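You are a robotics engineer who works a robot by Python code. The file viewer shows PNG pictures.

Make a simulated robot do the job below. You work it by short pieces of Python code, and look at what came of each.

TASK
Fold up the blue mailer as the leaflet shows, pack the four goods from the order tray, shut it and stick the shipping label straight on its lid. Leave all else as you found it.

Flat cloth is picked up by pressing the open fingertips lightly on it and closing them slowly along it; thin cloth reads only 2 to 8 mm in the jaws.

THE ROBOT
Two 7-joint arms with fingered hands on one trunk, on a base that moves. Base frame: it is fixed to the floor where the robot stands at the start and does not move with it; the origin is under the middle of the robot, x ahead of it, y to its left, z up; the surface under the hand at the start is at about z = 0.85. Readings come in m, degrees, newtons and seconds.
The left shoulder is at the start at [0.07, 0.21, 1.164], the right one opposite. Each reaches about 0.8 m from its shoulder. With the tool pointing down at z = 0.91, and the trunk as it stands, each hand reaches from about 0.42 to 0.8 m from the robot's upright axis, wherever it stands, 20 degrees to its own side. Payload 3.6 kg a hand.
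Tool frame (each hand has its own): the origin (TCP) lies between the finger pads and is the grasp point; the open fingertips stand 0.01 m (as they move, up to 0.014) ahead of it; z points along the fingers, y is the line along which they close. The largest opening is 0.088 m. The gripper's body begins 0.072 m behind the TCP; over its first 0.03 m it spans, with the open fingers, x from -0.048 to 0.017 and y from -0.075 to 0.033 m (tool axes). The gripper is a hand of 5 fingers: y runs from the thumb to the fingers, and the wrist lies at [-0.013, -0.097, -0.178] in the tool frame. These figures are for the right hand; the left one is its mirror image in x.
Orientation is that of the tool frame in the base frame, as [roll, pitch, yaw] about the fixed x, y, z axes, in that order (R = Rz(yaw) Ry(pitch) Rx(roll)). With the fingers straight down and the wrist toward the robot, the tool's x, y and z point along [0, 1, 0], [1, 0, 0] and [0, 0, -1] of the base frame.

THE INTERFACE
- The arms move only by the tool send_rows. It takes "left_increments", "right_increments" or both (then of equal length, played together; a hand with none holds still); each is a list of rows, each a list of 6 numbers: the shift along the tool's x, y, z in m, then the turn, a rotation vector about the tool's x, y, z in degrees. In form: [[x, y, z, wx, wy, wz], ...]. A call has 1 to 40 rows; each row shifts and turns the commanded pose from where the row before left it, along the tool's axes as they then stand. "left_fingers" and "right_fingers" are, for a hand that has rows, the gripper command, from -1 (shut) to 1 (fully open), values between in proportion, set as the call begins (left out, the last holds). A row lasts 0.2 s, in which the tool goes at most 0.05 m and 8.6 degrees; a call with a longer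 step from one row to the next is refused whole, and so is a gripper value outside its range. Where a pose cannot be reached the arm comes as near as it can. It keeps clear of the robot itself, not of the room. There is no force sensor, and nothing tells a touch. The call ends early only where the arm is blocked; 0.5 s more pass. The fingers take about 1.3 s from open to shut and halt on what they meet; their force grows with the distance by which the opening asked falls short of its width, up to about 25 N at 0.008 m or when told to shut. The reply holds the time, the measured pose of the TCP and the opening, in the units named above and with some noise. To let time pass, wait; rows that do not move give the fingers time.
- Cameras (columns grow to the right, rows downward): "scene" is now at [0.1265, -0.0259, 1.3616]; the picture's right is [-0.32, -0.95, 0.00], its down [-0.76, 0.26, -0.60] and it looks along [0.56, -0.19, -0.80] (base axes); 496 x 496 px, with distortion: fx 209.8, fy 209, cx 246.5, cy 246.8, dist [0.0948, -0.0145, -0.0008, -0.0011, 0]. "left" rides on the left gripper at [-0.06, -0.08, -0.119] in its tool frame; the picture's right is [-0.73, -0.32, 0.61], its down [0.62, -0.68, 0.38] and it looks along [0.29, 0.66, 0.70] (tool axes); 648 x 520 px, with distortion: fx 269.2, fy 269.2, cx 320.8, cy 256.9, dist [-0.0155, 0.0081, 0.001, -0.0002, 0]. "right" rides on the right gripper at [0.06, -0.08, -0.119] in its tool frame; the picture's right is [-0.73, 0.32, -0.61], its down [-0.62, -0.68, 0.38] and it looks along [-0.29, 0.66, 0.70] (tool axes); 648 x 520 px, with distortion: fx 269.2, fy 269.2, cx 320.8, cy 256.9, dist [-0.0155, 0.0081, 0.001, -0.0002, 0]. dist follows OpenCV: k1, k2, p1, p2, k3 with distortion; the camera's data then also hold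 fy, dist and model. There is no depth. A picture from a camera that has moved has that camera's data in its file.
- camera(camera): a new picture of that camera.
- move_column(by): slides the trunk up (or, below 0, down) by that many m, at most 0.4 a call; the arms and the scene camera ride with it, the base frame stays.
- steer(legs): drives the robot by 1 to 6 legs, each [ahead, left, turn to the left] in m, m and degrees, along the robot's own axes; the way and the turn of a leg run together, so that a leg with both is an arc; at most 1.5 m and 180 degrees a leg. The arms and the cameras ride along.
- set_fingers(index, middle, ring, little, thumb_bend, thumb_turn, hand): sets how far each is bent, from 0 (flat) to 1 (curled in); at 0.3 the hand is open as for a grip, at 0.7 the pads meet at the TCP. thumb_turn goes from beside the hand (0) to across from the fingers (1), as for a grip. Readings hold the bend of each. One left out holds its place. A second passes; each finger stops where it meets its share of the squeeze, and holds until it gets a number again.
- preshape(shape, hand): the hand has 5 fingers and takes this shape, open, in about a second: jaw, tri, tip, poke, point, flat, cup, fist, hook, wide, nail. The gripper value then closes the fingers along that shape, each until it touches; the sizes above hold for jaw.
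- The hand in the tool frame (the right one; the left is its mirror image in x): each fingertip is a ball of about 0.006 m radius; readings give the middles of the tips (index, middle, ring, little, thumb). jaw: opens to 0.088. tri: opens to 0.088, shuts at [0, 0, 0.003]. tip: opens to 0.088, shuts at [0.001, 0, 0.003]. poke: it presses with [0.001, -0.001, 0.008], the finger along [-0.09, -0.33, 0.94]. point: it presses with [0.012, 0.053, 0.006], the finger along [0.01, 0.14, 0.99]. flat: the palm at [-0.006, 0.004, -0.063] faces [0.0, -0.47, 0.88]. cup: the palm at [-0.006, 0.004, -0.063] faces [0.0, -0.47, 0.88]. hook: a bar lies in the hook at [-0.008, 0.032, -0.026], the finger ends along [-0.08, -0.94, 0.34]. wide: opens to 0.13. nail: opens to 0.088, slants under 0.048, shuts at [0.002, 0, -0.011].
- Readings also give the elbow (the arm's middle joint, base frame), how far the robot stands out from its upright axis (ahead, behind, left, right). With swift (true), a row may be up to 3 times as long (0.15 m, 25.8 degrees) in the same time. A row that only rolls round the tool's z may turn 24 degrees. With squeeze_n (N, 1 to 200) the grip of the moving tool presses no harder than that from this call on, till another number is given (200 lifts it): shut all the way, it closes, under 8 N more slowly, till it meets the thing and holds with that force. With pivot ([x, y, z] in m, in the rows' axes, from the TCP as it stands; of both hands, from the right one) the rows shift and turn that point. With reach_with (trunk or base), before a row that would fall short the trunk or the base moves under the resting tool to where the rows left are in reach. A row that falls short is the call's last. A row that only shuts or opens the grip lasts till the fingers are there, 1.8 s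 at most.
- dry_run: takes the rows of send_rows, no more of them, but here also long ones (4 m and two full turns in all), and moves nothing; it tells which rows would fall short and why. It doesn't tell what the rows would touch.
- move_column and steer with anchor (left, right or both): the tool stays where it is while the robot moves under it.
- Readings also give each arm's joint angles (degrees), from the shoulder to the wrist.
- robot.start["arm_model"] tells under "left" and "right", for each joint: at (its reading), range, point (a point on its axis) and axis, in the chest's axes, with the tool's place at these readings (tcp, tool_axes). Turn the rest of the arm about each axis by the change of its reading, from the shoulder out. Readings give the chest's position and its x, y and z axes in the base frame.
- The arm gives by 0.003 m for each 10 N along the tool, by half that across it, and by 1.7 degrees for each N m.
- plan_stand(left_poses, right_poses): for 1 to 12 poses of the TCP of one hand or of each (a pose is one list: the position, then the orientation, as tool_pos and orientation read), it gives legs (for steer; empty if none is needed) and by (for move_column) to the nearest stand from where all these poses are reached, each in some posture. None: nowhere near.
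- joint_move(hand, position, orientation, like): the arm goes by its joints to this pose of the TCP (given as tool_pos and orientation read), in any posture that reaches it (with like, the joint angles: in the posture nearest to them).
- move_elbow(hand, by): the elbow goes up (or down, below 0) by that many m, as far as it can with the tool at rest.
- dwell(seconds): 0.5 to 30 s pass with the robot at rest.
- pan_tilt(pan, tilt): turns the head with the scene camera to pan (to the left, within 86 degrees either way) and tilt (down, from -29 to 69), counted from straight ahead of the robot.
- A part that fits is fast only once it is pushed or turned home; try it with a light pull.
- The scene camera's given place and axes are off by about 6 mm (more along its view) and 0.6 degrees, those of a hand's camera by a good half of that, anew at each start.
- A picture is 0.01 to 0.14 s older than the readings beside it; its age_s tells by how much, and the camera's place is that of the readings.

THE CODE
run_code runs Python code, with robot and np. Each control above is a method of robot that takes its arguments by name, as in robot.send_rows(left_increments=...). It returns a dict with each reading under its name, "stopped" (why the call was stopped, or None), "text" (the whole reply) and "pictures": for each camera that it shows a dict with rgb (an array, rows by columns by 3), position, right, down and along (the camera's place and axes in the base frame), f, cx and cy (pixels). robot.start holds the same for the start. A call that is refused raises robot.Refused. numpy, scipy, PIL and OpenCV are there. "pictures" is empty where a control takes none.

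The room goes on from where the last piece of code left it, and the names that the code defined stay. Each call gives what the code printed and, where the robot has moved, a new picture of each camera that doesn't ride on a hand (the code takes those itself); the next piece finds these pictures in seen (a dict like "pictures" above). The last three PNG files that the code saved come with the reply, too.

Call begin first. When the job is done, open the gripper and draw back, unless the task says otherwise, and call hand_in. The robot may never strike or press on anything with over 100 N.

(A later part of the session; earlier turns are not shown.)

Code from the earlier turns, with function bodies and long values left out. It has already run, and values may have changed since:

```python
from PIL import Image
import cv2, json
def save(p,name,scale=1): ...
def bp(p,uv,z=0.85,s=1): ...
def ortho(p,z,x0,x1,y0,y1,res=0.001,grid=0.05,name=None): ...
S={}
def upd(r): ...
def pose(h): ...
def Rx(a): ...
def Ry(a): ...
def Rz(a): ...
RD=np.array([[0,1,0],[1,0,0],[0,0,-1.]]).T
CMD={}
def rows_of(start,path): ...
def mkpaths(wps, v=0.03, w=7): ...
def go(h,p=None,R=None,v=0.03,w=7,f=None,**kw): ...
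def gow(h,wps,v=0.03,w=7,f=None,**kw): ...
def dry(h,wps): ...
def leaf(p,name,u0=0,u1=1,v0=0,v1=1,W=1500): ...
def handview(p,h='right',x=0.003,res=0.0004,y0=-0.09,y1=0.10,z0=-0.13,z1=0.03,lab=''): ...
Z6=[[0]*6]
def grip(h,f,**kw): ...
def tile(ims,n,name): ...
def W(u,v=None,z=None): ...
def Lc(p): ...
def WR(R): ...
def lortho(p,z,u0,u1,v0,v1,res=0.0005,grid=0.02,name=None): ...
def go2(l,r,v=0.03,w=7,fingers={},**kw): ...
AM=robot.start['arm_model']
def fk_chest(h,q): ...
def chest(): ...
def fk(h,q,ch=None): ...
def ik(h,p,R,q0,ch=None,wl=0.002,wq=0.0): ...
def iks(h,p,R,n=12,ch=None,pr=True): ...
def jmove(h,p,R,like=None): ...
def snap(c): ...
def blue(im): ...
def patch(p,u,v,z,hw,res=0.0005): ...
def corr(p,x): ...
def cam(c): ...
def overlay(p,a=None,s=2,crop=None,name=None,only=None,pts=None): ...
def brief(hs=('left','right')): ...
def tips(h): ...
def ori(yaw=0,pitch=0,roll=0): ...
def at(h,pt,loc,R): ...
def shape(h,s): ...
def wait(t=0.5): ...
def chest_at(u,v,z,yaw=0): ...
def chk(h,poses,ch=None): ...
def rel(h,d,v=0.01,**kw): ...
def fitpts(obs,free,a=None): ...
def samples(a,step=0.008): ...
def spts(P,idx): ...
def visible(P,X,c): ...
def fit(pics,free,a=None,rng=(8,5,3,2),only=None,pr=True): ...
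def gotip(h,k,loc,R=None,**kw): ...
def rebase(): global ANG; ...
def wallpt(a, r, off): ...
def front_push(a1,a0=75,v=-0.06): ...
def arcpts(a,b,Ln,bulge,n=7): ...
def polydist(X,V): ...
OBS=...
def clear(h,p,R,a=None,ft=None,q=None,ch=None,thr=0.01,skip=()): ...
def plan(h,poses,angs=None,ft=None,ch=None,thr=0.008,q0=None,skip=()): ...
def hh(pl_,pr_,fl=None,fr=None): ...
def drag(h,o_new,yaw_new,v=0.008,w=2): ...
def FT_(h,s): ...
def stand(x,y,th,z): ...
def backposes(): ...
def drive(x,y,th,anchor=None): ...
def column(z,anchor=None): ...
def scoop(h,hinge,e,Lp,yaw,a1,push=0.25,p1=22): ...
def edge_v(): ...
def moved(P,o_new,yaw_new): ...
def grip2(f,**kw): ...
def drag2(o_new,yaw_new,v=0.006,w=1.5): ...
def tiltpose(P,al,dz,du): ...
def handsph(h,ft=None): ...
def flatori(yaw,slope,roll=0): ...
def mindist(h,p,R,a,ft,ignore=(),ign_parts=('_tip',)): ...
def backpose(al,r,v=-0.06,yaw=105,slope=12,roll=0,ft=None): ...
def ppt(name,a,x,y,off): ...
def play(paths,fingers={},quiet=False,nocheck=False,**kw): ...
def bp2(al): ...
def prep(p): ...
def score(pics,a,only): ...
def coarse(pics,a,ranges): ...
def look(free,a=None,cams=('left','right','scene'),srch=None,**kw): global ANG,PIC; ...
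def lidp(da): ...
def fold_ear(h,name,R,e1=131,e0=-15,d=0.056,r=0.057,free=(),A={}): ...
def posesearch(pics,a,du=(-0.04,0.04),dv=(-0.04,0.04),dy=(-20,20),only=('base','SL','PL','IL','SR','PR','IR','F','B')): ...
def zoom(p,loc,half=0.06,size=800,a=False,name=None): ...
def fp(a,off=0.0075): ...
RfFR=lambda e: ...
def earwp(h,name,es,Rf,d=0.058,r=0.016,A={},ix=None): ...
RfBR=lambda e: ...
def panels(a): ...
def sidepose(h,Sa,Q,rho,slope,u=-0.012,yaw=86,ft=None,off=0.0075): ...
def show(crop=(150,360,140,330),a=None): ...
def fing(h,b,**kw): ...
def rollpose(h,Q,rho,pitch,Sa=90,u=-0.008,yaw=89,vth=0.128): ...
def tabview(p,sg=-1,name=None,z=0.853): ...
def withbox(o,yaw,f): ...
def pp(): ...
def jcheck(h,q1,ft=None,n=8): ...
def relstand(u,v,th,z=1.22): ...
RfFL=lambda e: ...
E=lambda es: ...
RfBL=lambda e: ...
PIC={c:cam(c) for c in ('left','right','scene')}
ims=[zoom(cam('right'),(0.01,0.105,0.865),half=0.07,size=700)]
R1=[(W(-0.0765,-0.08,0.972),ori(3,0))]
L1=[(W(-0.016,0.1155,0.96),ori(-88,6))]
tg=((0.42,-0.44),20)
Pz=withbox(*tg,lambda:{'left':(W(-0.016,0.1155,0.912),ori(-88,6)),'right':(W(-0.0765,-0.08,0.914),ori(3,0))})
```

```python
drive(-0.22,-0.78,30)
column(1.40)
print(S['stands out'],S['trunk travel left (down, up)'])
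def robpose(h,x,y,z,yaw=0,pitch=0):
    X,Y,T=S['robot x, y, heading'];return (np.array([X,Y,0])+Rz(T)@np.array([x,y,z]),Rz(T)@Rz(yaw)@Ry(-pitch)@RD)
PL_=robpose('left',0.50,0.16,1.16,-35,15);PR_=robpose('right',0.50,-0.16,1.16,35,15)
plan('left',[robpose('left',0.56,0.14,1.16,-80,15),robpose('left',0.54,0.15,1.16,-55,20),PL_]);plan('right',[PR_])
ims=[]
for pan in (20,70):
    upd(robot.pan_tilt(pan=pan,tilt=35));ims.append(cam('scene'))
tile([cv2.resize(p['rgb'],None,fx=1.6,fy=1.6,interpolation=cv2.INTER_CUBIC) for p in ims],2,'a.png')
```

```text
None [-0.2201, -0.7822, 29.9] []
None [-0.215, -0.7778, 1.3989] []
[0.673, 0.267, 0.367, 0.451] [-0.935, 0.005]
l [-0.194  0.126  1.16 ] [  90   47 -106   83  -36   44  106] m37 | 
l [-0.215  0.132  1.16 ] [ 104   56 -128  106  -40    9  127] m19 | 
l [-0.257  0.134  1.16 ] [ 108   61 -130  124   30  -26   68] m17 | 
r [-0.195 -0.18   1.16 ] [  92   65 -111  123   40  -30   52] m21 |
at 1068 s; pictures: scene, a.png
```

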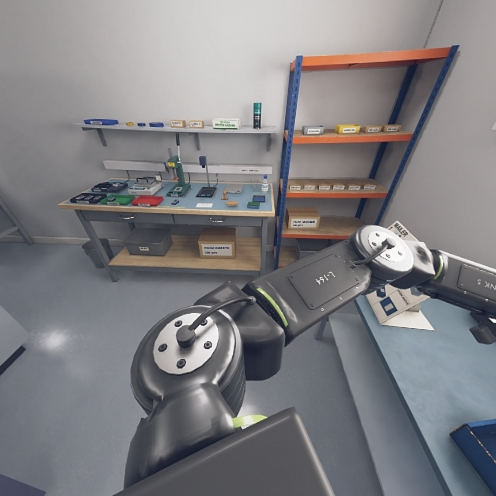

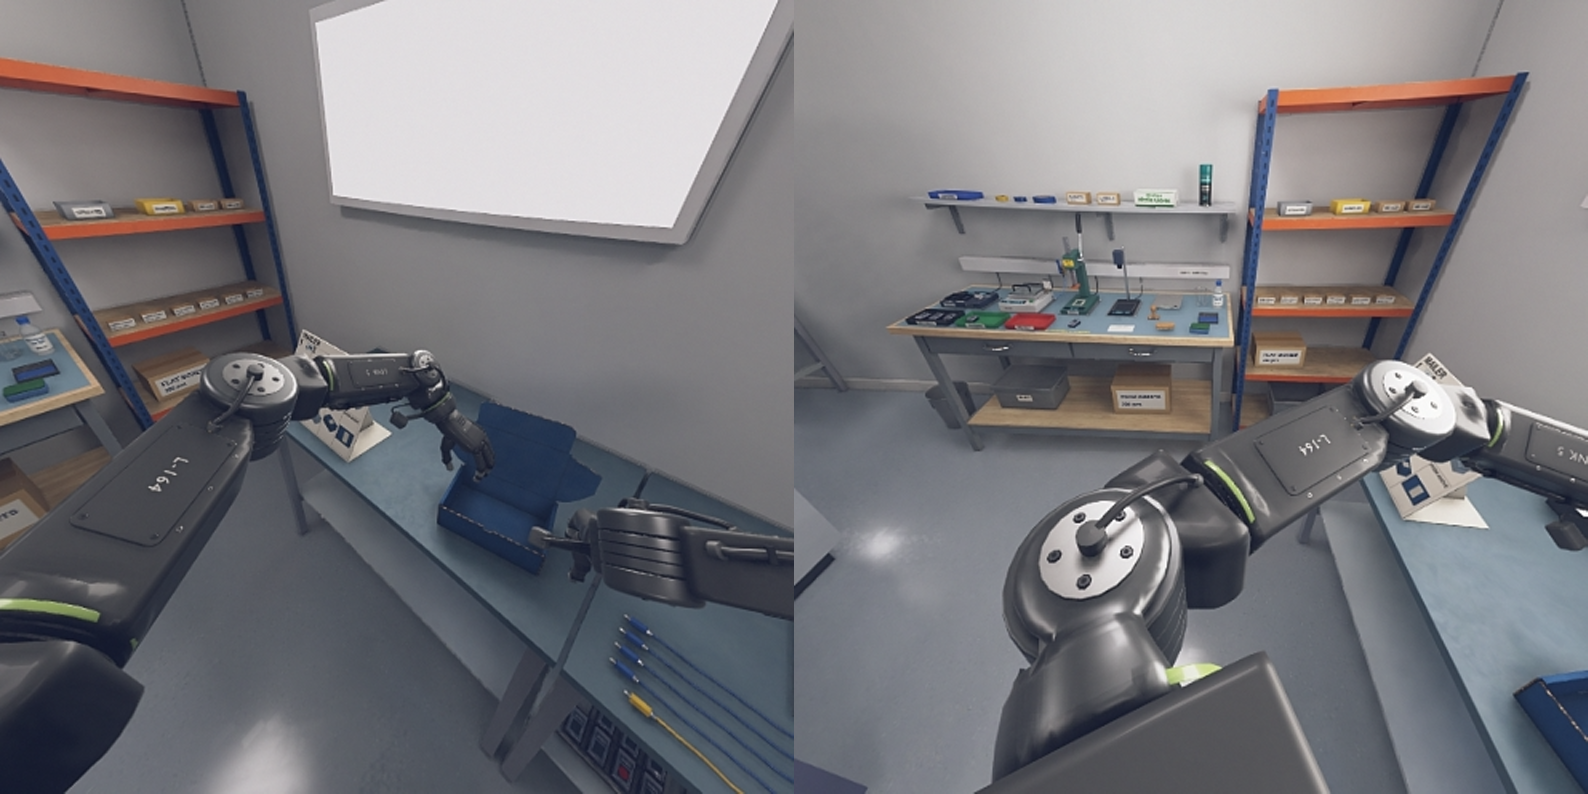

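```python
shape('right','jaw')
go2([robpose('left',0.56,0.14,1.16,-80,15),robpose('left',0.54,0.15,1.16,-55,20),PL_],[PR_,PR_,PR_],v=0.025,w=5)
upd(robot.pan_tilt(pan=0,tilt=45))
drive(-0.48,-0.55,6)
drive(-0.52,0.55,6)
p=cam('scene');save(p,'a.png',2);ortho(p,0.0,-0.8,1.0,0.2,2.2,res=0.002,grid=0.2,name='b.png')
```

```text
left [-0.2564  0.1371  1.1599] op 0.04 err [ 0.2  2.7 -0.1] [-0.2  0.  -0.1] q [ 122   53 -148  124   12  -21   93]
right [-0.1947 -0.1783  1.1605] op 0.0857 err [0.2 1.3 0.5] [ 0.1 -0.  -0.4] q [ 105   61 -127  124   32  -27   65]
None [-0.4773, -0.5484, 6.3] []
None [-0.5086, 0.5332, 4.9] []
at 1085 s; pictures: scene, a.png, b.png
```

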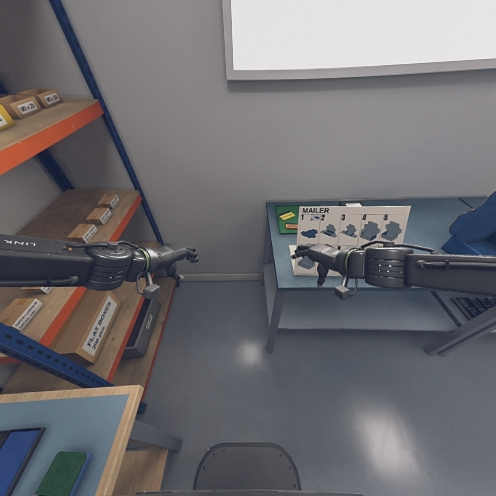

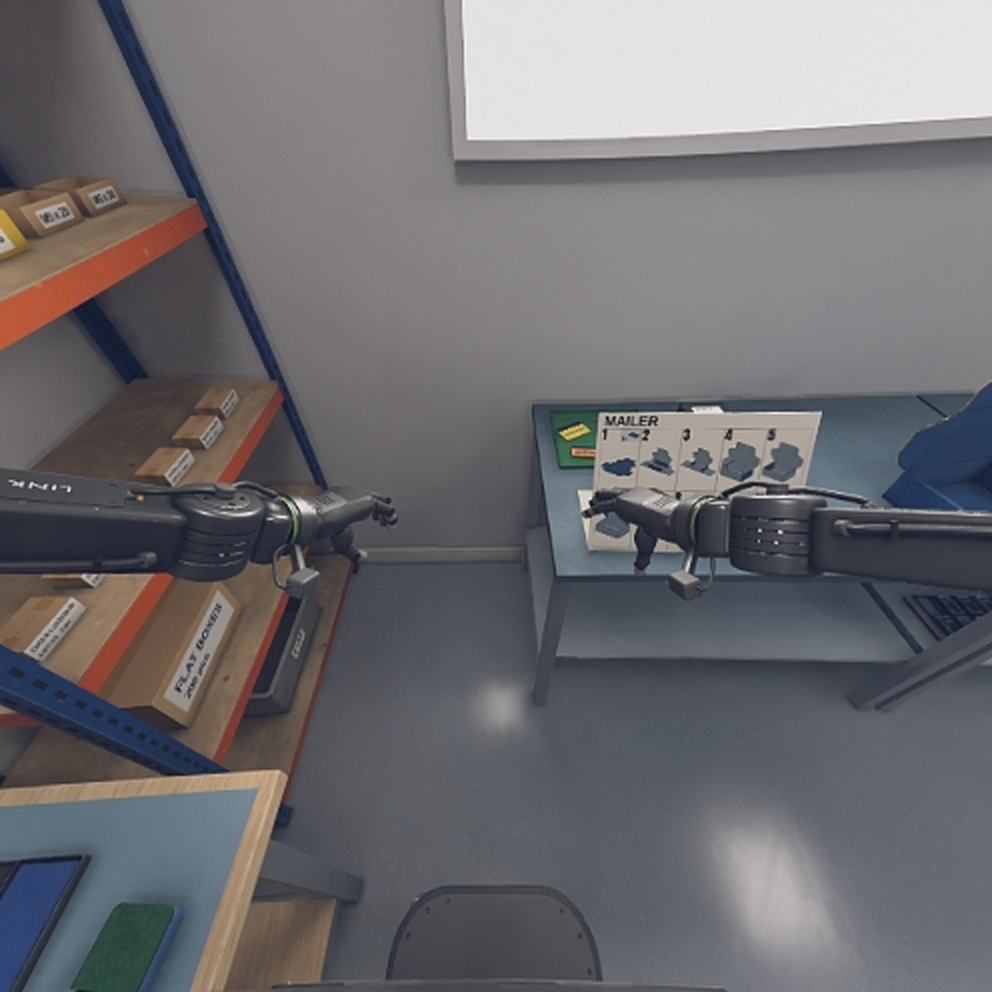

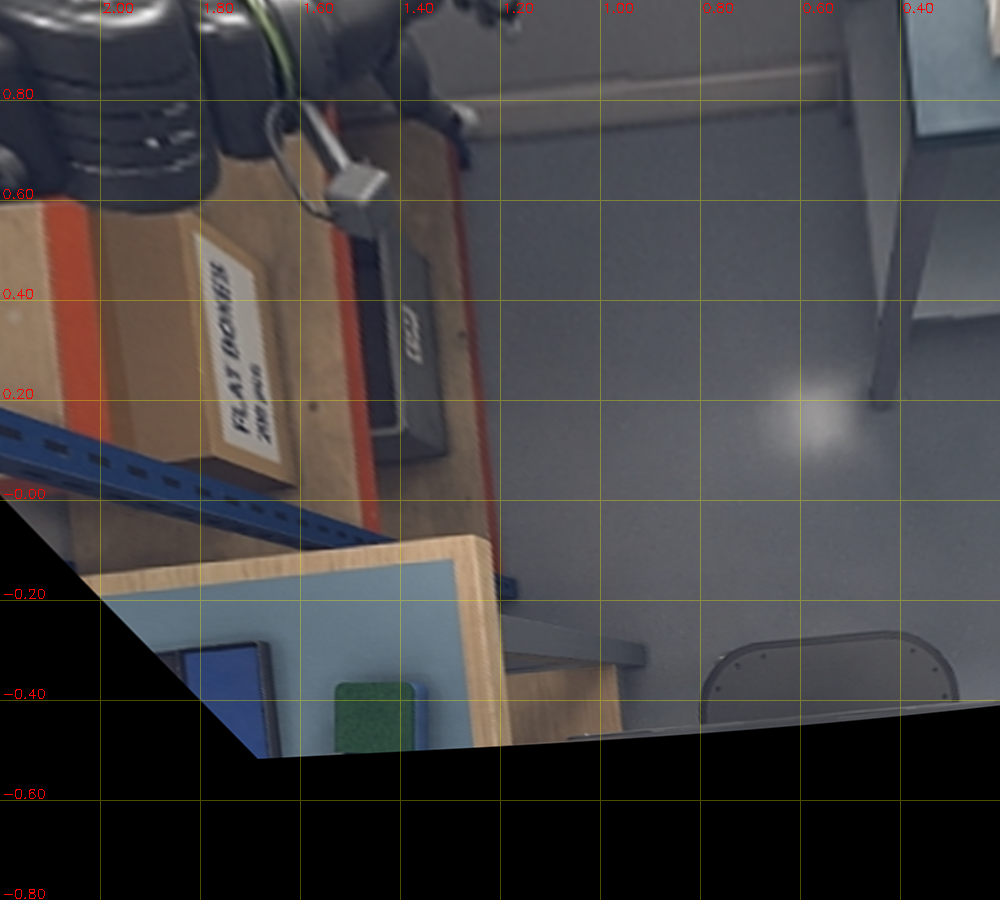

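```python
print('table corner',bp(p,(555,577),0.85,2),bp(p,(532,403),0.85,2),'bench corner z0.85/0.9',bp(p,(287,772),0.85,2),bp(p,(287,772),0.9,2),'bench leg',bp(p,(360,890),0,2),'leg',bp(p,(540,703),0,2),'rack',bp(p,(287,820),0,2))
print(OBS,S['left_elbow'],S['right_elbow'],S['stands out'])
print(AM['left']['point'] if 'point' in AM['left'] else AM['left'].keys())
PL_=robpose('left',0.56,0.12,1.27,-30,12);PR_=robpose('right',0.56,-0.12,1.27,30,12)
plan('left',[PL_]);plan('right',[PR_])
go2([PL_],[PR_],v=0.025,w=5)
drive(-0.42,0.36,5)
drive(-0.10,0.36,5)
upd(robot.pan_tilt(pan=0,tilt=55))
PIC={c:cam(c) for c in ('left','right','scene')}
save(PIC['scene'],'a.png',2);save(PIC['left'],'b.png',1.6);save(PIC['right'],'c.png',1.6)
```

```text
table corner [0.14429082 0.46442607 0.85      ] [0.80258721 0.53140125 0.85      ] bench corner z0.85/0.9 [-0.2292727   0.86718781  0.85      ] [-0.23843597  0.84600455  0.9       ] bench leg [-0.30968899  0.91186619  0.        ] leg [ 1.88654588e-01  4.33347949e-01 -2.22044605e-16] rack [-0.18482094  1.17279587  0.        ]
{'leaflet': array([[ 0.222 ,  0.389 ,  0.85  ],
       [ 0.247 , -0.029 ,  0.85  ],
       [ 0.394 , -0.019 ,  1.1175],
       [ 0.369 ,  0.399 ,  1.1175]]), 'wall': array([[ 0.8  ,  0.5  ,  0.85 ],
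       [ 0.985, -1.3  ,  0.85 ],
       [ 0.985, -1.3  ,  1.6  ],
       [ 0.8  ,  0.5  ,  1.6  ]]), 'disp': array([[ 0.615,  0.105,  0.92 ],
       [ 0.628, -0.012,  0.92 ],
       [ 0.735,  0.   ,  0.92 ],
       [ 0.722,  0.115,  0.92 ]])} [-0.2998, 0.9989, 1.4797] [-0.2305, 0.0895, 1.4228] [0.563, 0.267, 0.525, 0.543]
[[0.0673, 0.1433, 0.0002], [0.0673, 0.2112, 0.0001], [0.1334, 0.2637, 0.0368], [0.3045, 0.3626, 0.1257], [0.3426, 0.2728, 0.1277], [0.3671, 0.0774, 0.1069], [0.4003, 0.0774, 0.0631]]
l [0.006 1.201 1.27 ] [ 115   48 -117  112   67  -37   49] m30 | 
r [-0.051  0.968  1.27 ] [ 107   51 -107  112   66  -43   45] m32 | 
left [0.006  1.2013 1.2706] op 0.04 err [-0.4 -0.1  0.6] [ 0.1 -0.2 -0.1] q [ 137   34 -147  113   61  -17   71]
right [-0.055   0.9679  1.2697] op 0.0857 err [-3.9 -0.5 -0.3] [ 0.1  0.2 -0.2] q [ 121   48 -124  114   67  -34   52]
None [-0.4167, 0.3668, 5.0] []
None [-0.0992, 0.3589, 4.9] []
at 1095 s; pictures: scene, a.png, b.png, c.png
```

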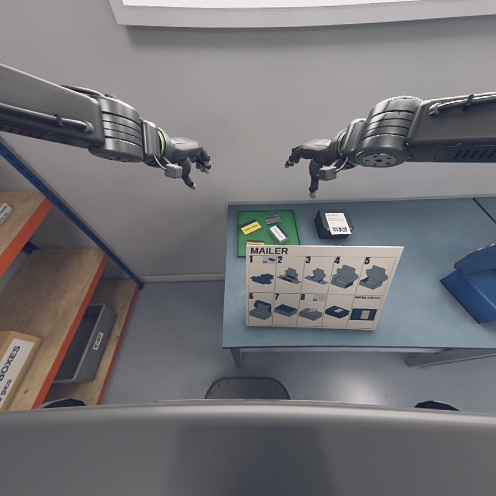

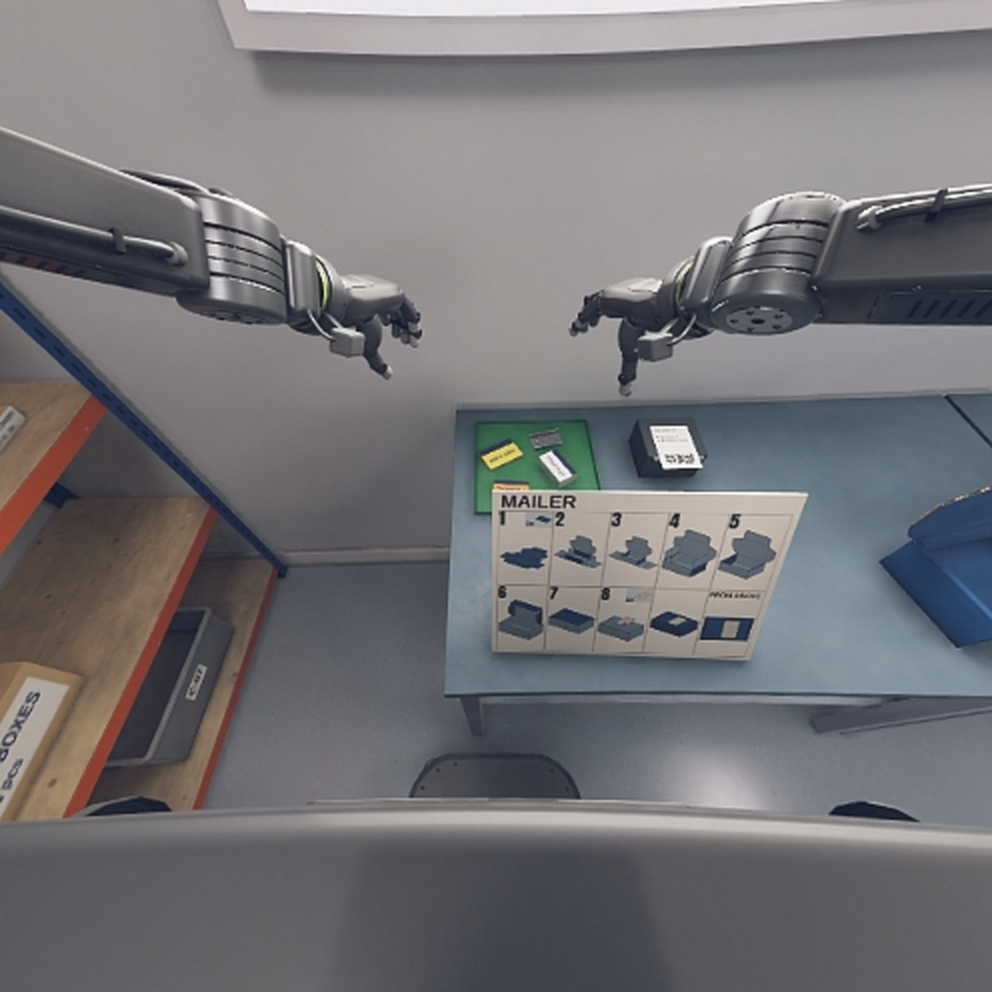

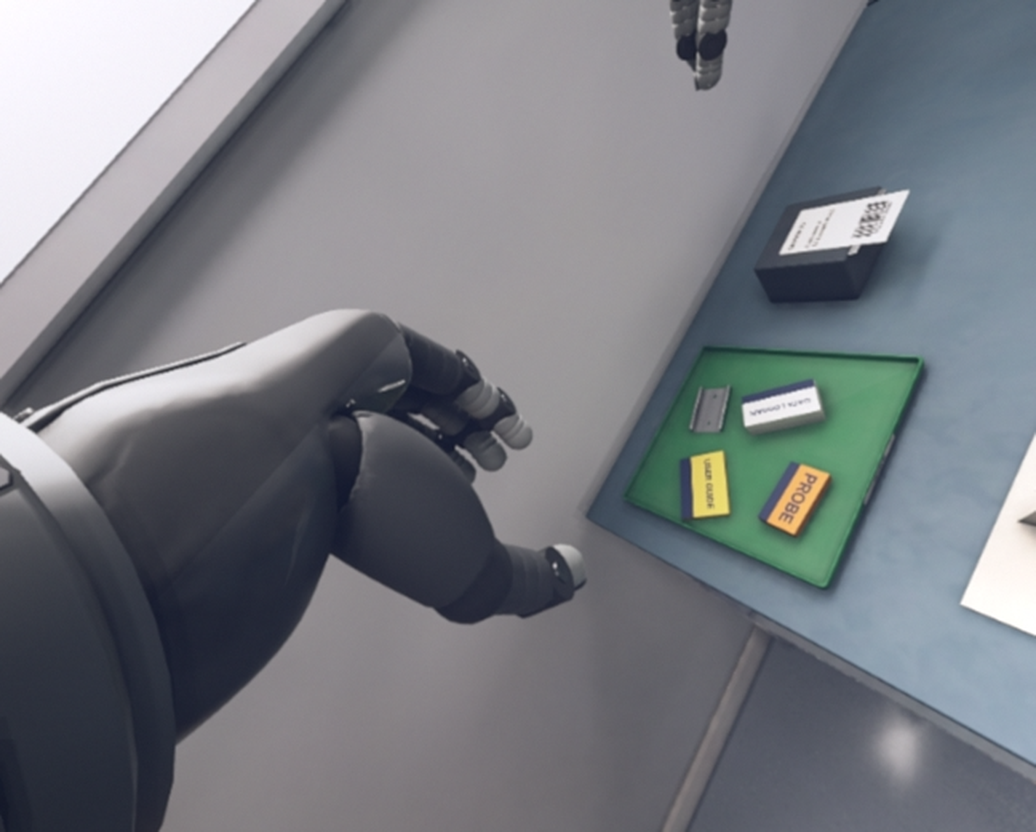

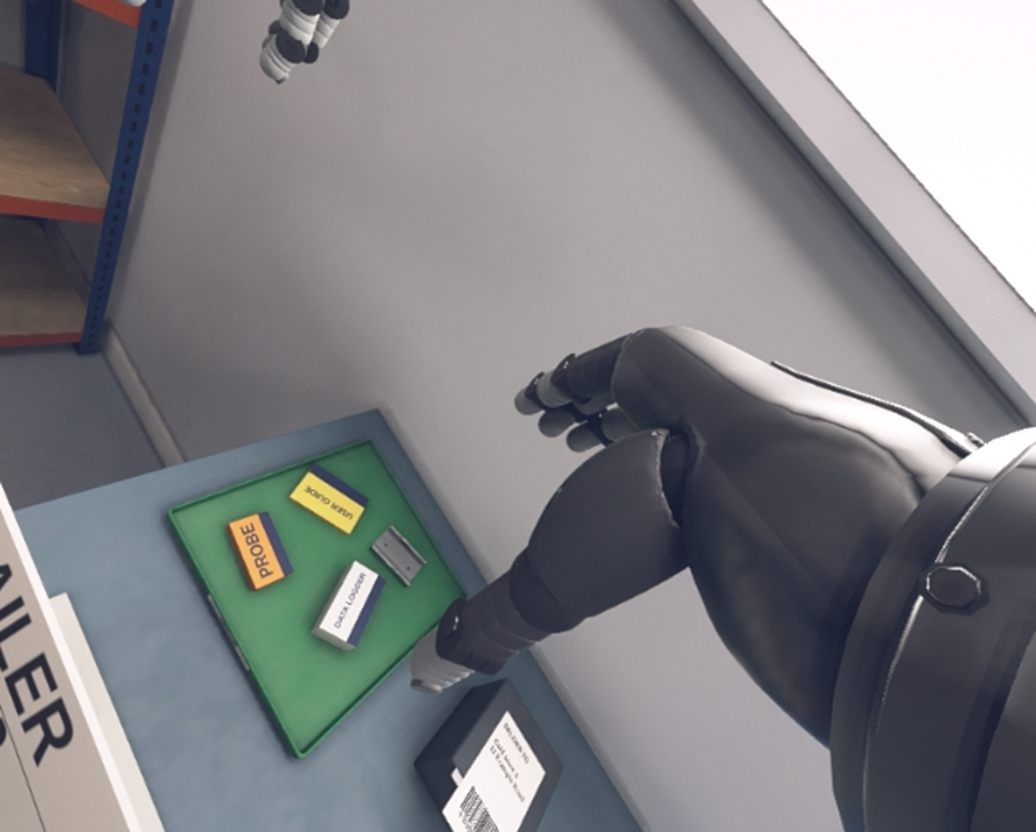

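```python
TP=dict(PIC)
i1=ortho(PIC['left'],0.853,0.48,0.80,0.17,0.50,res=0.0005,grid=0.05);i2=ortho(PIC['right'],0.853,0.48,0.80,0.17,0.50,res=0.0005,grid=0.05)
tile([i1,i2],2,'a.png')
def cropz(p,x0,y0,w,h,s=6):
    im=cv2.resize(p['rgb'][y0:y0+h,x0:x0+w],None,fx=s,fy=s,interpolation=cv2.INTER_CUBIC);return im
Image.fromarray(cropz(PIC['left'],400,220,150,130)).save('b.png');Image.fromarray(cropz(PIC['right'],130,280,150,130)).save('c.png')
```

```text
at 1095 s; pictures: a.png, b.png, c.png
```

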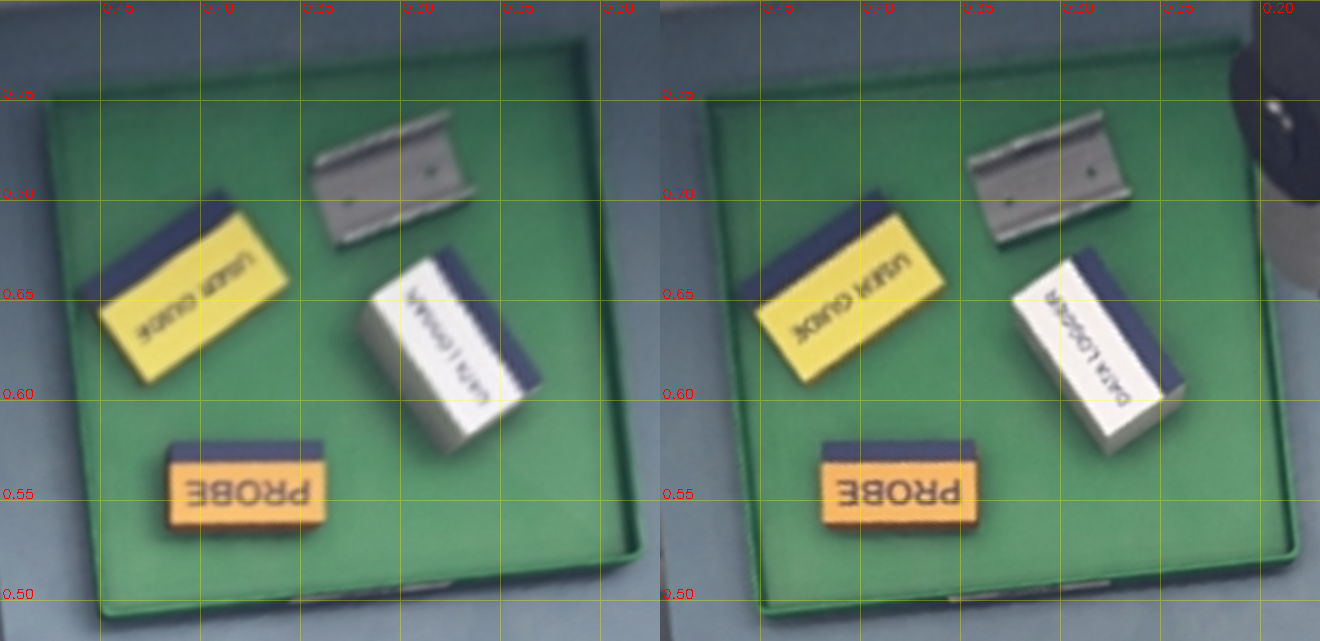

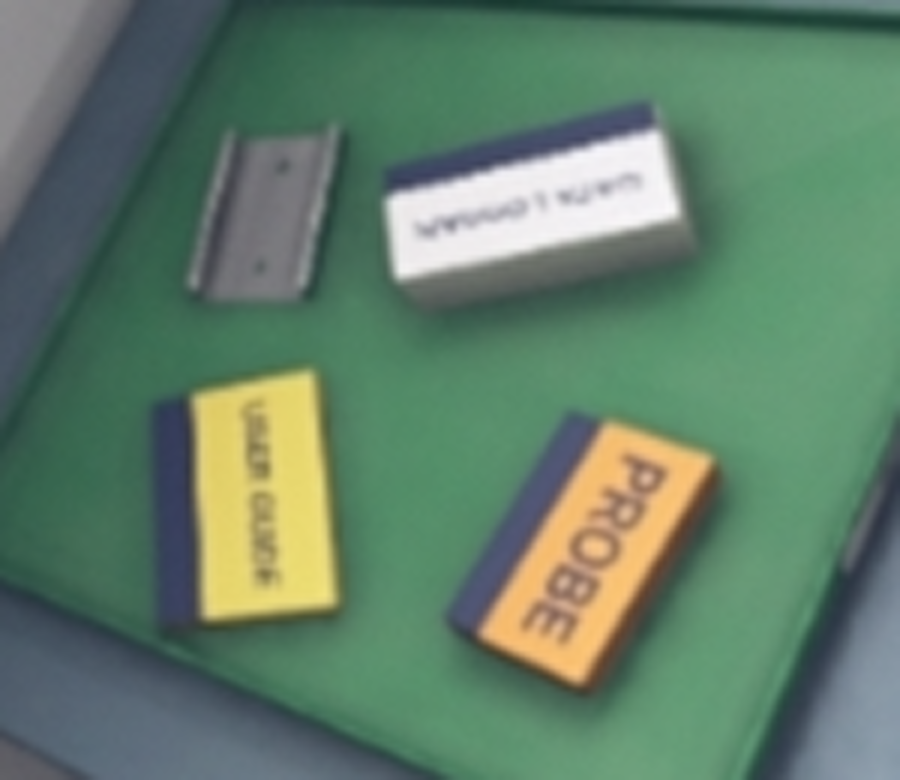

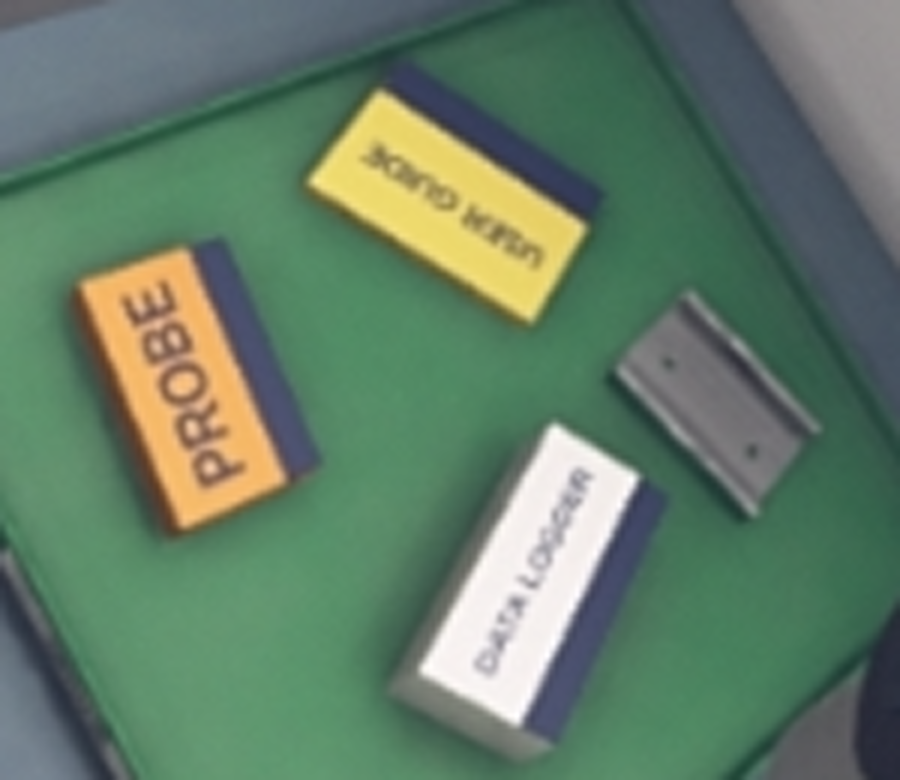

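```python
def tri2(pl,pr,a,b,x1=0.80,y1=0.50,res=0.0005,z=0.853):
    A=np.zeros((3,3));bb=np.zeros(3)
    for p,(c,r) in((pl,a),(pr,b)):
        d=np.array([x1-r*res,y1-c*res,z])-p['position'];d/=np.linalg.norm(d);M=np.eye(3)-np.outer(d,d);A+=M;bb+=M@p['position']
    return np.linalg.solve(A,bb)
G={'probe':([(169,442),(323,440),(325,522),(169,524)],[(163,442),(316,440),(317,522),(163,524)]),
'logger':([(450,246),(541,383),(462,436),(370,299)],[(429,247),(525,383),(447,436),(352,299)]),
'guide':([(80,290),(221,189),(289,280),(147,383)],[(79,290),(219,189),(285,282),(146,383)]),
'bracket':([(314,162),(449,115),(474,192),(338,243)],[(309,162),(441,115),(470,192),(338,241)])}
GD={}
for k,(a,b) in G.items():
    X=np.array([tri2(TP['left'],TP['right'],i,j) for i,j in zip(a,b)]);l=(X[1]-X[0]+X[2]-X[3])/2;w=(X[0]-X[3]+X[1]-X[2])/2
    GD[k]=dict(c=X.mean(0),L=np.linalg.norm(l[:2]),Wd=np.linalg.norm(w[:2]),ang=np.degrees(np.arctan2(l[1],l[0]))+90)
    print(k,np.round(X.mean(0),4),np.round(X[:,2],3),'L %.4f W %.4f short-axis dir %.1f'%(GD[k]['L'],GD[k]['Wd'],GD[k]['ang']))
print('tray',[np.round(tri2(TP['left'],TP['right'],a,b),3) for a,b in(((104,612),(102,610)),((637,555),(633,555)))])
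print(TP['left']['position'],TP['right']['position'])
```

```text
probe [0.556  0.3787 0.8603] [0.859 0.861 0.862 0.859] L 0.0760 W 0.0406 short-axis dir 0.2
logger [0.619  0.2806 0.8715] [0.875 0.87  0.869 0.872] L 0.0785 W 0.0446 short-axis dir -54.1
guide [0.6558 0.4084 0.8552] [0.854 0.855 0.857 0.854] L 0.0856 W 0.0574 short-axis dir 35.1
bracket [0.7077 0.305  0.8576] [0.858 0.862 0.857 0.853] L 0.0690 W 0.0381 short-axis dir 18.0
tray [array([0.494, 0.448, 0.855]), array([0.521, 0.184, 0.857])]
[0.33516968 0.5085533  1.36690763] [0.35155503 0.27397604 1.36721392]
at 1095 s; pictures: none, as the robot has not moved
```

```python
def wori(yaw,pitch=0,roll=0): return Rz(yaw)@Ry(-pitch)@Rx(roll)@RD
def armclear(h,q,ch=None):
    pts=fk(h,q,ch)[2];A=np.vstack([np.linspace(pts[5],pts[3],10),np.linspace(pts[3],pts[1],8)])
    return float((polydist(A,OBS['leaflet'])-0.055).min())
def best(h,p,R,ch,seeds=([100,20,-130,70,30,-30,60],[90,20,-110,60,-30,30,100],[110,0,-140,60,60,-50,40])):
    out=[]
    for q0 in seeds:
        q,e,m=ik(h,np.array(p),R,np.array(q0,float),ch,wq=0.00002)
        out.append((e<0.002,min(m,15),round(armclear(h,q,ch),3),np.round(q).astype(int).tolist(),round(e,3)))
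    return max(out,key=lambda o:(o[0],o[1]>5,o[2]))
for st in [(-0.01,0.12,6,1.30),(-0.01,0.12,6,1.36),(0.03,0.12,6,1.36),(-0.06,0.55,-15,1.25)]:
    ch=stand(*st);print(st)
    for k,g in GD.items():
        for pt in (0,10):
            print('  ',k,pt,best('left',[g['c'][0],g['c'][1],0.865],wori(g['ang'],pt),ch))
```

```text
(-0.01, 0.12, 6, 1.3)
   probe 0 (np.True_, 15, -0.005, [70, 39, -109, 81, 35, -36, 73], np.float64(0.0))
   probe 10 (np.True_, 15, -0.008, [64, 42, -104, 85, 11, -37, 88], np.float64(0.0))
   logger 0 (np.True_, np.float64(12.857823734609724), -0.006, [75, 8, -134, 31, -9, 34, 103], np.float64(0.0))
   logger 10 (np.True_, 15, -0.019, [73, 13, -131, 36, 7, 31, 84], np.float64(0.0))
   guide 0 (np.True_, 15, -0.019, [70, 13, -110, 34, 55, -44, 80], np.float64(0.0))
   guide 10 (np.True_, 15, -0.033, [68, 16, -110, 44, 34, -48, 99], np.float64(0.0))
   bracket 0 (np.False_, np.float64(9.27895532912009), -0.03, [65, -4, -95, 11, 55, -33, 52], np.float64(0.024))
   bracket 10 (np.False_, np.float64(9.427420058958658), -0.042, [63, -5, -98, 11, 38, -28, 69], np.float64(0.011))
(-0.01, 0.12, 6, 1.36)
   probe 0 (np.True_, 15, -0.014, [62, 33, -108, 68, 30, -30, 75], np.float64(0.0))
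   probe 10 (np.True_, 15, -0.018, [55, 36, -101, 72, 3, -31, 92], np.float64(0.0))
   logger 0 (np.False_, np.float64(9.382964042540726), -0.019, [61, 2, -121, 11, -17, 38, 97], np.float64(0.015))
   logger 10 (np.False_, np.float64(9.412306852291652), -0.034, [59, 4, -119, 11, -1, 39, 80], np.float64(0.013))
   guide 0 (np.False_, np.float64(9.349923491288115), -0.021, [59, 3, -98, 11, 50, -33, 70], np.float64(0.014))
   guide 10 (np.False_, np.float64(9.643601235007795), -0.037, [57, 1, -102, 12, 32, -32, 90], np.float64(0.005))
   bracket 0 (np.False_, np.float64(9.202236563208986), -0.015, [59, -4, -94, 11, 45, -26, 60], np.float64(0.048))
   bracket 10 (np.False_, np.float64(9.205563225115322), -0.03, [57, -4, -94, 11, 23, -23, 80], np.float64(0.038))
(0.03, 0.12, 6, 1.36)
   probe 0 (np.True_, 15, -0.004, [61, 39, -107, 80, 21, -35, 82], np.float64(0.0))
   probe 10 (np.True_, 15, -0.009, [54, 41, -102, 83, -2, -37, 97], np.float64(0.0))
   logger 0 (np.True_, np.float64(11.40138456751609), 0.024, [70, 10, -136, 37, -2, 26, 94], np.float64(0.0))
   logger 10 (np.True_, 15, 0.005, [66, 15, -129, 38, 14, 27, 72], np.float64(0.0))
   guide 0 (np.True_, 15, 0.007, [63, 15, -110, 39, 45, -42, 90], np.float64(0.0))
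   guide 10 (np.True_, 15, -0.011, [61, 17, -109, 46, 24, -47, 107], np.float64(0.0))
   bracket 0 (np.False_, np.float64(9.321438713714002), -0.001, [59, -4, -97, 11, 49, -29, 59], np.float64(0.018))
   bracket 10 (np.False_, np.float64(9.587470533368172), -0.017, [56, -5, -100, 12, 28, -26, 81], np.float64(0.007))
(-0.06, 0.55, -15, 1.25)
   probe 0 (np.True_, 15, 0.038, [71, 1, -100, 52, 41, -63, 86], np.float64(0.0))
   probe 10 (np.True_, 15, 0.029, [69, 2, -102, 59, 27, -66, 97], np.float64(0.0))
   logger 0 (np.False_, np.float64(8.271499112334052), 0.039, [69, -15, -96, 11, 96, -27, -17], np.float64(0.049))
   logger 10 (np.False_, np.float64(9.312862014498247), 0.049, [67, -14, -92, 11, 102, -20, -27], np.float64(0.035))
   guide 0 (np.False_, np.float64(8.993071549802288), 0.044, [69, -14, -92, 11, 41, -59, 93], np.float64(0.045))
   guide 10 (np.False_, np.float64(7.056098492117455), 0.031, [67, -16, -91, 11, 28, -61, 100], np.float64(0.044))
   bracket 0 (np.False_, np.float64(6.893633863867205), 0.027, [69, -16, -87, 11, 34, -43, 84], np.float64(0.109))
   bracket 10 (np.False_, np.float64(5.732901980008958), 0.02, [67, -17, -86, 11, 20, -43, 92], np.float64(0.104))
at 1095 s; pictures: none, as the robot has not moved
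```

```python
def basedist(x,y,th,pt):
    d=(Rz(-th)@np.array([pt[0]-x,pt[1]-y,0]))[:2];d=np.abs(d+[0.005,0])-np.array([0.262,0.258])+0.09
    return np.linalg.norm(np.maximum(d,0))+min(max(d),0)-0.09
def baseext(x,y,th):
    a=np.radians(th-5.9);return x*0.9947+y*0.1028+0.17*(abs(np.cos(a))+abs(np.sin(a)))+0.09
res=[]
import time;t0=time.time()
for th in(-30,-50,-70,-84):
  for y in(0.05,0.15,0.25,0.35,0.45):
    x=0.05
    while baseext(x,y,th)>0.255 or basedist(x,y,th,(0.19,0.433))<0.06: x-=0.005
    for z in(1.26,1.32):
        ch=stand(x,y,th,z);sd=([60,60,-110,60,30,-30,60],[40,90,-80,60,40,-40,70])
        o=[best('left',[g['c'][0],g['c'][1],0.865],wori(g['ang'],0),ch,sd) for k,g in GD.items()]
        print(round(x,3),y,th,z,[(int(a[0]),int(a[1]),a[2]) for a in o])
print(time.time()-t0)
```

```text
-0.08 0.05 -30 1.26 [(1, 15, -0.03), (1, 15, -0.043), (1, 15, -0.012), (1, 15, -0.013)]
-0.08 0.05 -30 1.32 [(1, 15, -0.026), (1, 15, 0.01), (1, 15, -0.001), (1, 15, -0.006)]
-0.09 0.15 -30 1.26 [(1, 15, -0.004), (1, 15, -0.015), (1, 15, -0.001), (1, 15, -0.017)]
-0.09 0.15 -30 1.32 [(1, 15, -0.009), (1, 15, -0.031), (1, 15, 0.003), (1, 14, -0.008)]
-0.13 0.25 -30 1.26 [(1, 15, 0.012), (1, 15, -0.012), (1, 15, -0.006), (0, 9, -0.043)]
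-0.13 0.25 -30 1.32 [(1, 15, 0.004), (1, 12, -0.027), (1, 15, -0.022), (0, 9, -0.025)]
-0.19 0.35 -30 1.26 [(1, 15, 0.011), (0, 9, -0.039), (0, 9, -0.036), (0, 9, -0.05)]
-0.19 0.35 -30 1.32 [(1, 15, -0.002), (0, 9, -0.041), (0, 9, -0.035), (0, 9, -0.04)]
-0.17 0.45 -30 1.26 [(1, 15, 0.024), (0, 9, -0.012), (0, 9, -0.006), (0, 9, -0.034)]
-0.17 0.45 -30 1.32 [(1, 15, 0.01), (0, 9, -0.016), (0, 9, -0.004), (0, 9, -0.033)]
-0.08 0.05 -50 1.26 [(1, 15, -0.03), (1, 15, 0.034), (1, 15, 0.034), (1, 15, 0.034)]
-0.08 0.05 -50 1.32 [(0, 0, -0.007), (1, 15, 0.039), (1, 15, 0.04), (1, 15, 0.041)]
-0.09 0.15 -50 1.26 [(1, 15, -0.009), (1, 15, 0.032), (1, 15, 0.032), (1, 15, 0.032)]
-0.09 0.15 -50 1.32 [(1, 15, 0.002), (1, 15, 0.047), (1, 15, 0.045), (1, 15, 0.043)]
-0.1 0.25 -50 1.26 [(1, 15, 0.009), (1, 15, 0.037), (1, 15, 0.039), (1, 15, 0.022)]
-0.1 0.25 -50 1.32 [(1, 15, 0.01), (1, 15, 0.053), (1, 15, 0.044), (1, 15, 0.032)]
-0.16 0.35 -50 1.26 [(1, 15, 0.017), (1, 15, 0.01), (1, 15, 0.013), (0, 9, -0.038)]
-0.16 0.35 -50 1.32 [(1, 15, 0.01), (1, 15, -0.024), (1, 15, -0.006), (0, 9, -0.02)]
-0.2 0.45 -50 1.26 [(1, 15, 0.022), (0, 9, -0.031), (0, 9, -0.03), (0, 9, -0.05)]
-0.2 0.45 -50 1.32 [(1, 15, 0.011), (0, 9, -0.031), (0, 9, -0.025), (0, 9, -0.039)]
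-0.05 0.05 -70 1.26 [(1, 15, 0.028), (1, 10, 0.067), (1, 15, 0.07), (1, 15, 0.09)]
-0.05 0.05 -70 1.32 [(1, 0, -0.03), (1, 15, 0.059), (1, 15, 0.062), (1, 15, 0.086)]
-0.06 0.15 -70 1.26 [(1, 6, -0.023), (1, 15, 0.086), (1, 9, 0.054), (1, 15, 0.092)]
-0.06 0.15 -70 1.32 [(0, 0, 0.028), (1, 15, 0.088), (0, 0, 0.092), (1, 15, 0.101)]
-0.085 0.25 -70 1.26 [(1, 14, -0.002), (1, 15, 0.076), (1, 15, 0.074), (1, 15, 0.079)]
-0.085 0.25 -70 1.32 [(1, 0, 0.014), (1, 15, 0.083), (1, 15, 0.082), (1, 15, 0.086)]
-0.12 0.35 -70 1.26 [(1, 15, 0.013), (1, 15, 0.058), (1, 15, 0.056), (1, 15, 0.04)]
-0.12 0.35 -70 1.32 [(1, 15, 0.016), (1, 15, 0.062), (1, 15, 0.061), (1, 15, 0.041)]
-0.155 0.45 -70 1.26 [(1, 15, 0.02), (1, 15, 0.04), (1, 15, 0.038), (0, 9, -0.035)]
-0.155 0.45 -70 1.32 [(1, 15, 0.015), (1, 15, 0.029), (1, 15, 0.027), (0, 9, -0.018)]
-0.015 0.05 -84 1.26 [(1, 8, 0.031), (1, 0, 0.02), (1, 15, 0.031), (1, 15, 0.053)]
-0.015 0.05 -84 1.32 [(1, 15, 0.023), (1, 1, 0.006), (1, 15, 0.047), (1, 15, 0.078)]
-0.08 0.15 -84 1.26 [(1, 15, 0.019), (1, 3, 0.015), (1, 15, 0.047), (1, 15, 0.067)]
-0.08 0.15 -84 1.32 [(1, 15, 0.016), (1, 14, 0.04), (1, 15, 0.044), (1, 15, 0.059)]
-0.115 0.25 -84 1.26 [(1, 6, -0.021), (1, 15, 0.053), (1, 15, 0.054), (1, 11, 0.058)]
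-0.115 0.25 -84 1.32 [(0, 0, 0.022), (1, 15, 0.047), (1, 15, 0.048), (1, 10, 0.041)]
-0.125 0.35 -84 1.26 [(1, 13, -0.001), (1, 15, 0.061), (1, 15, 0.061), (1, 15, 0.052)]
-0.125 0.35 -84 1.32 [(1, 0, 0.013), (1, 15, 0.059), (1, 15, 0.06), (1, 15, 0.038)]
-0.135 0.45 -84 1.26 [(1, 15, 0.014), (1, 15, 0.053), (1, 15, 0.053), (1, 15, 0.021)]
-0.135 0.45 -84 1.32 [(1, 15, 0.014), (1, 15, 0.052), (1, 15, 0.052), (0, 9, -0.009)]
16.947120904922485
at 1095 s; pictures: none, as the robot has not moved
```

```python
TS=(-0.10,0.26,-62)
print(basedist(*TS,(0.19,0.433)),baseext(*TS))
drive(-0.27,0.22,5)
drive(-0.27,0.22,-62)
drive(-0.14,0.25,-62)
upd(robot.pan_tilt(pan=60,tilt=55))
PIC={c:cam(c) for c in ('left','scene')}
save(PIC['scene'],'a.png',2)
ch=stand(*TS,1.34)
seq=[robpose('left',0.56,0.12,1.21,-30,12),(np.array([0.42,0.0,1.2]),wori(-60,5)),(np.array([0.56,0.18,1.17]),wori(-55,0)),(np.array([0.60,0.28,1.05]),wori(-54,0)),(np.array([0.619,0.281,0.87]),wori(-54,0))]
plan('left',seq,ch=ch)
```

```text
0.07927338229104797 0.23872599198190447
None [-0.2693, 0.2223, 4.6] []
None [-0.2715, 0.2197, -61.4] []
None [-0.1435, 0.2482, -62.3] []
l [-0.107  0.297  1.21 ] [ 117   41 -119  114   61  -38   62] m28 | 
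l [0.141 0.415 1.2  ] [ 111   86 -106  127   63  -63   50] m17 | 
l [0.332 0.541 1.17 ] [ 98 111 -94 109  85 -58   6] m23 | 
l [0.402 0.623 1.05 ] [  94  115 -112   93  100  -36  -22] m32 | 
l [0.42  0.617 0.87 ] [  51   82 -120   62   45   21   59] m27 |
at 1107 s; pictures: scene, a.png
```

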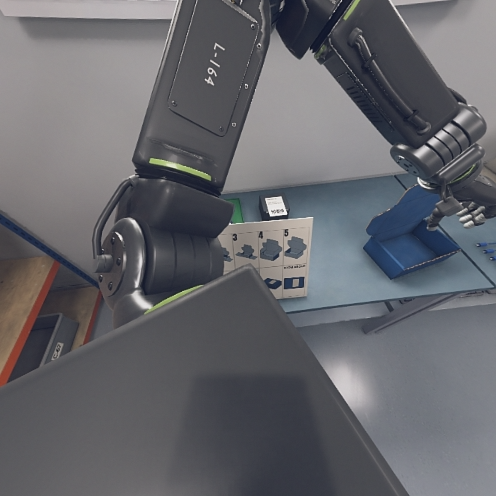

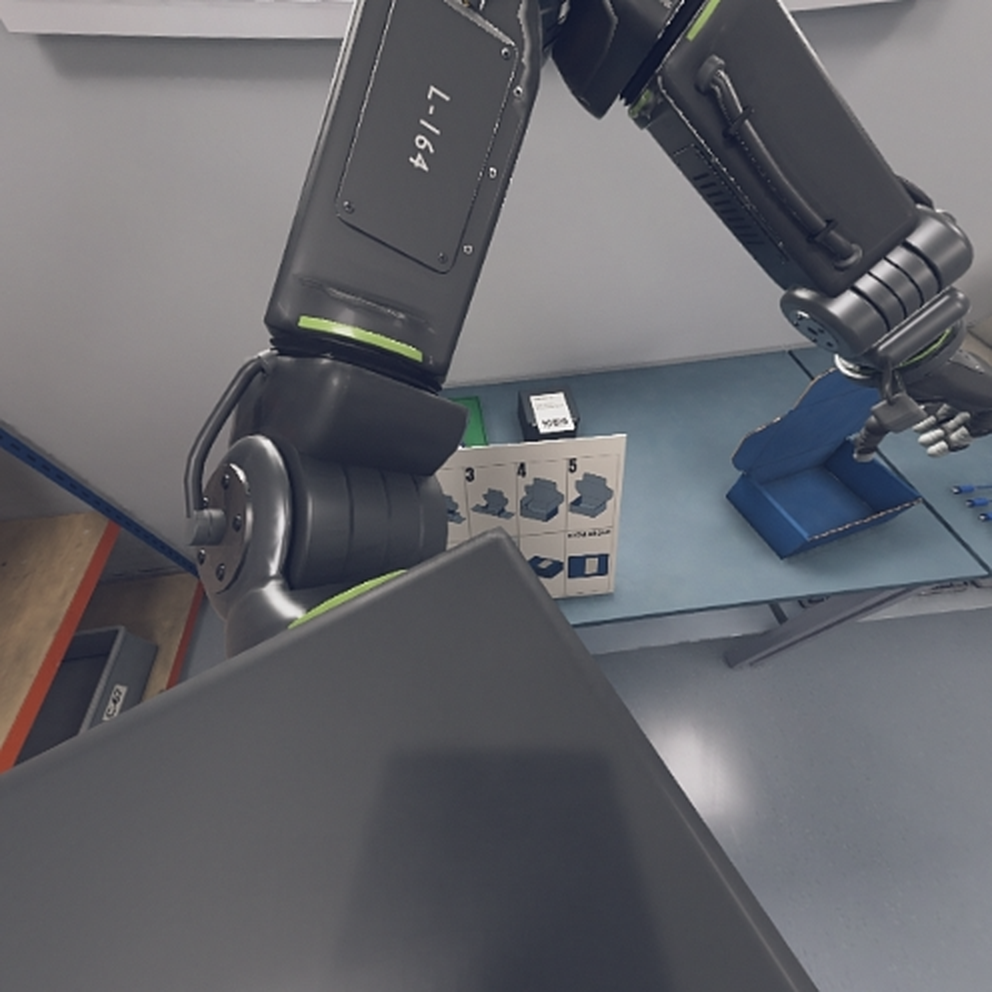

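```python
drive(*TS)
WP=[(np.array([0.42,0.0,1.27]),wori(-65,8)),(np.array([0.56,0.18,1.24]),wori(-50,5)),(np.array([0.62,0.32,1.15]),wori(-40,0))]
plan('left',WP)
gow('left',WP,v=0.03,w=5)
print(armclear('left',np.array(S['left_joint angles'],float)))
column(1.33)
A1=cam('left');save(A1,'b.png',1.6)
WP=[(np.array([0.64,0.36,1.02]),wori(-15,0))];q=plan('left',WP);print(armclear('left',q))
```

```text
None [-0.0986, 0.2623, -61.9] []
l [0.141 0.415 1.27 ] [ 121   87 -115  127   65  -59   44] m17 | 
l [0.332 0.541 1.24 ] [104 113 -97 114  77 -57  15] m24 | 
l [0.434 0.654 1.15 ] [  96  120 -105   95   88  -44   -3] m27 | 
left [0.4353 0.6535 1.1507] op 0.04 err [ 1.4 -0.5  0.7] [-0.2  0.1 -0.3] q [ 128  126 -114   94   74  -63   -8]
0.14989985100669098
None [-0.0955, 0.2612, 1.3288] []
l [0.466 0.685 1.02 ] [ 114  123 -121   92   59  -46   29] m24 | 
0.08695880939989856
at 1116 s; pictures: scene, b.png
```

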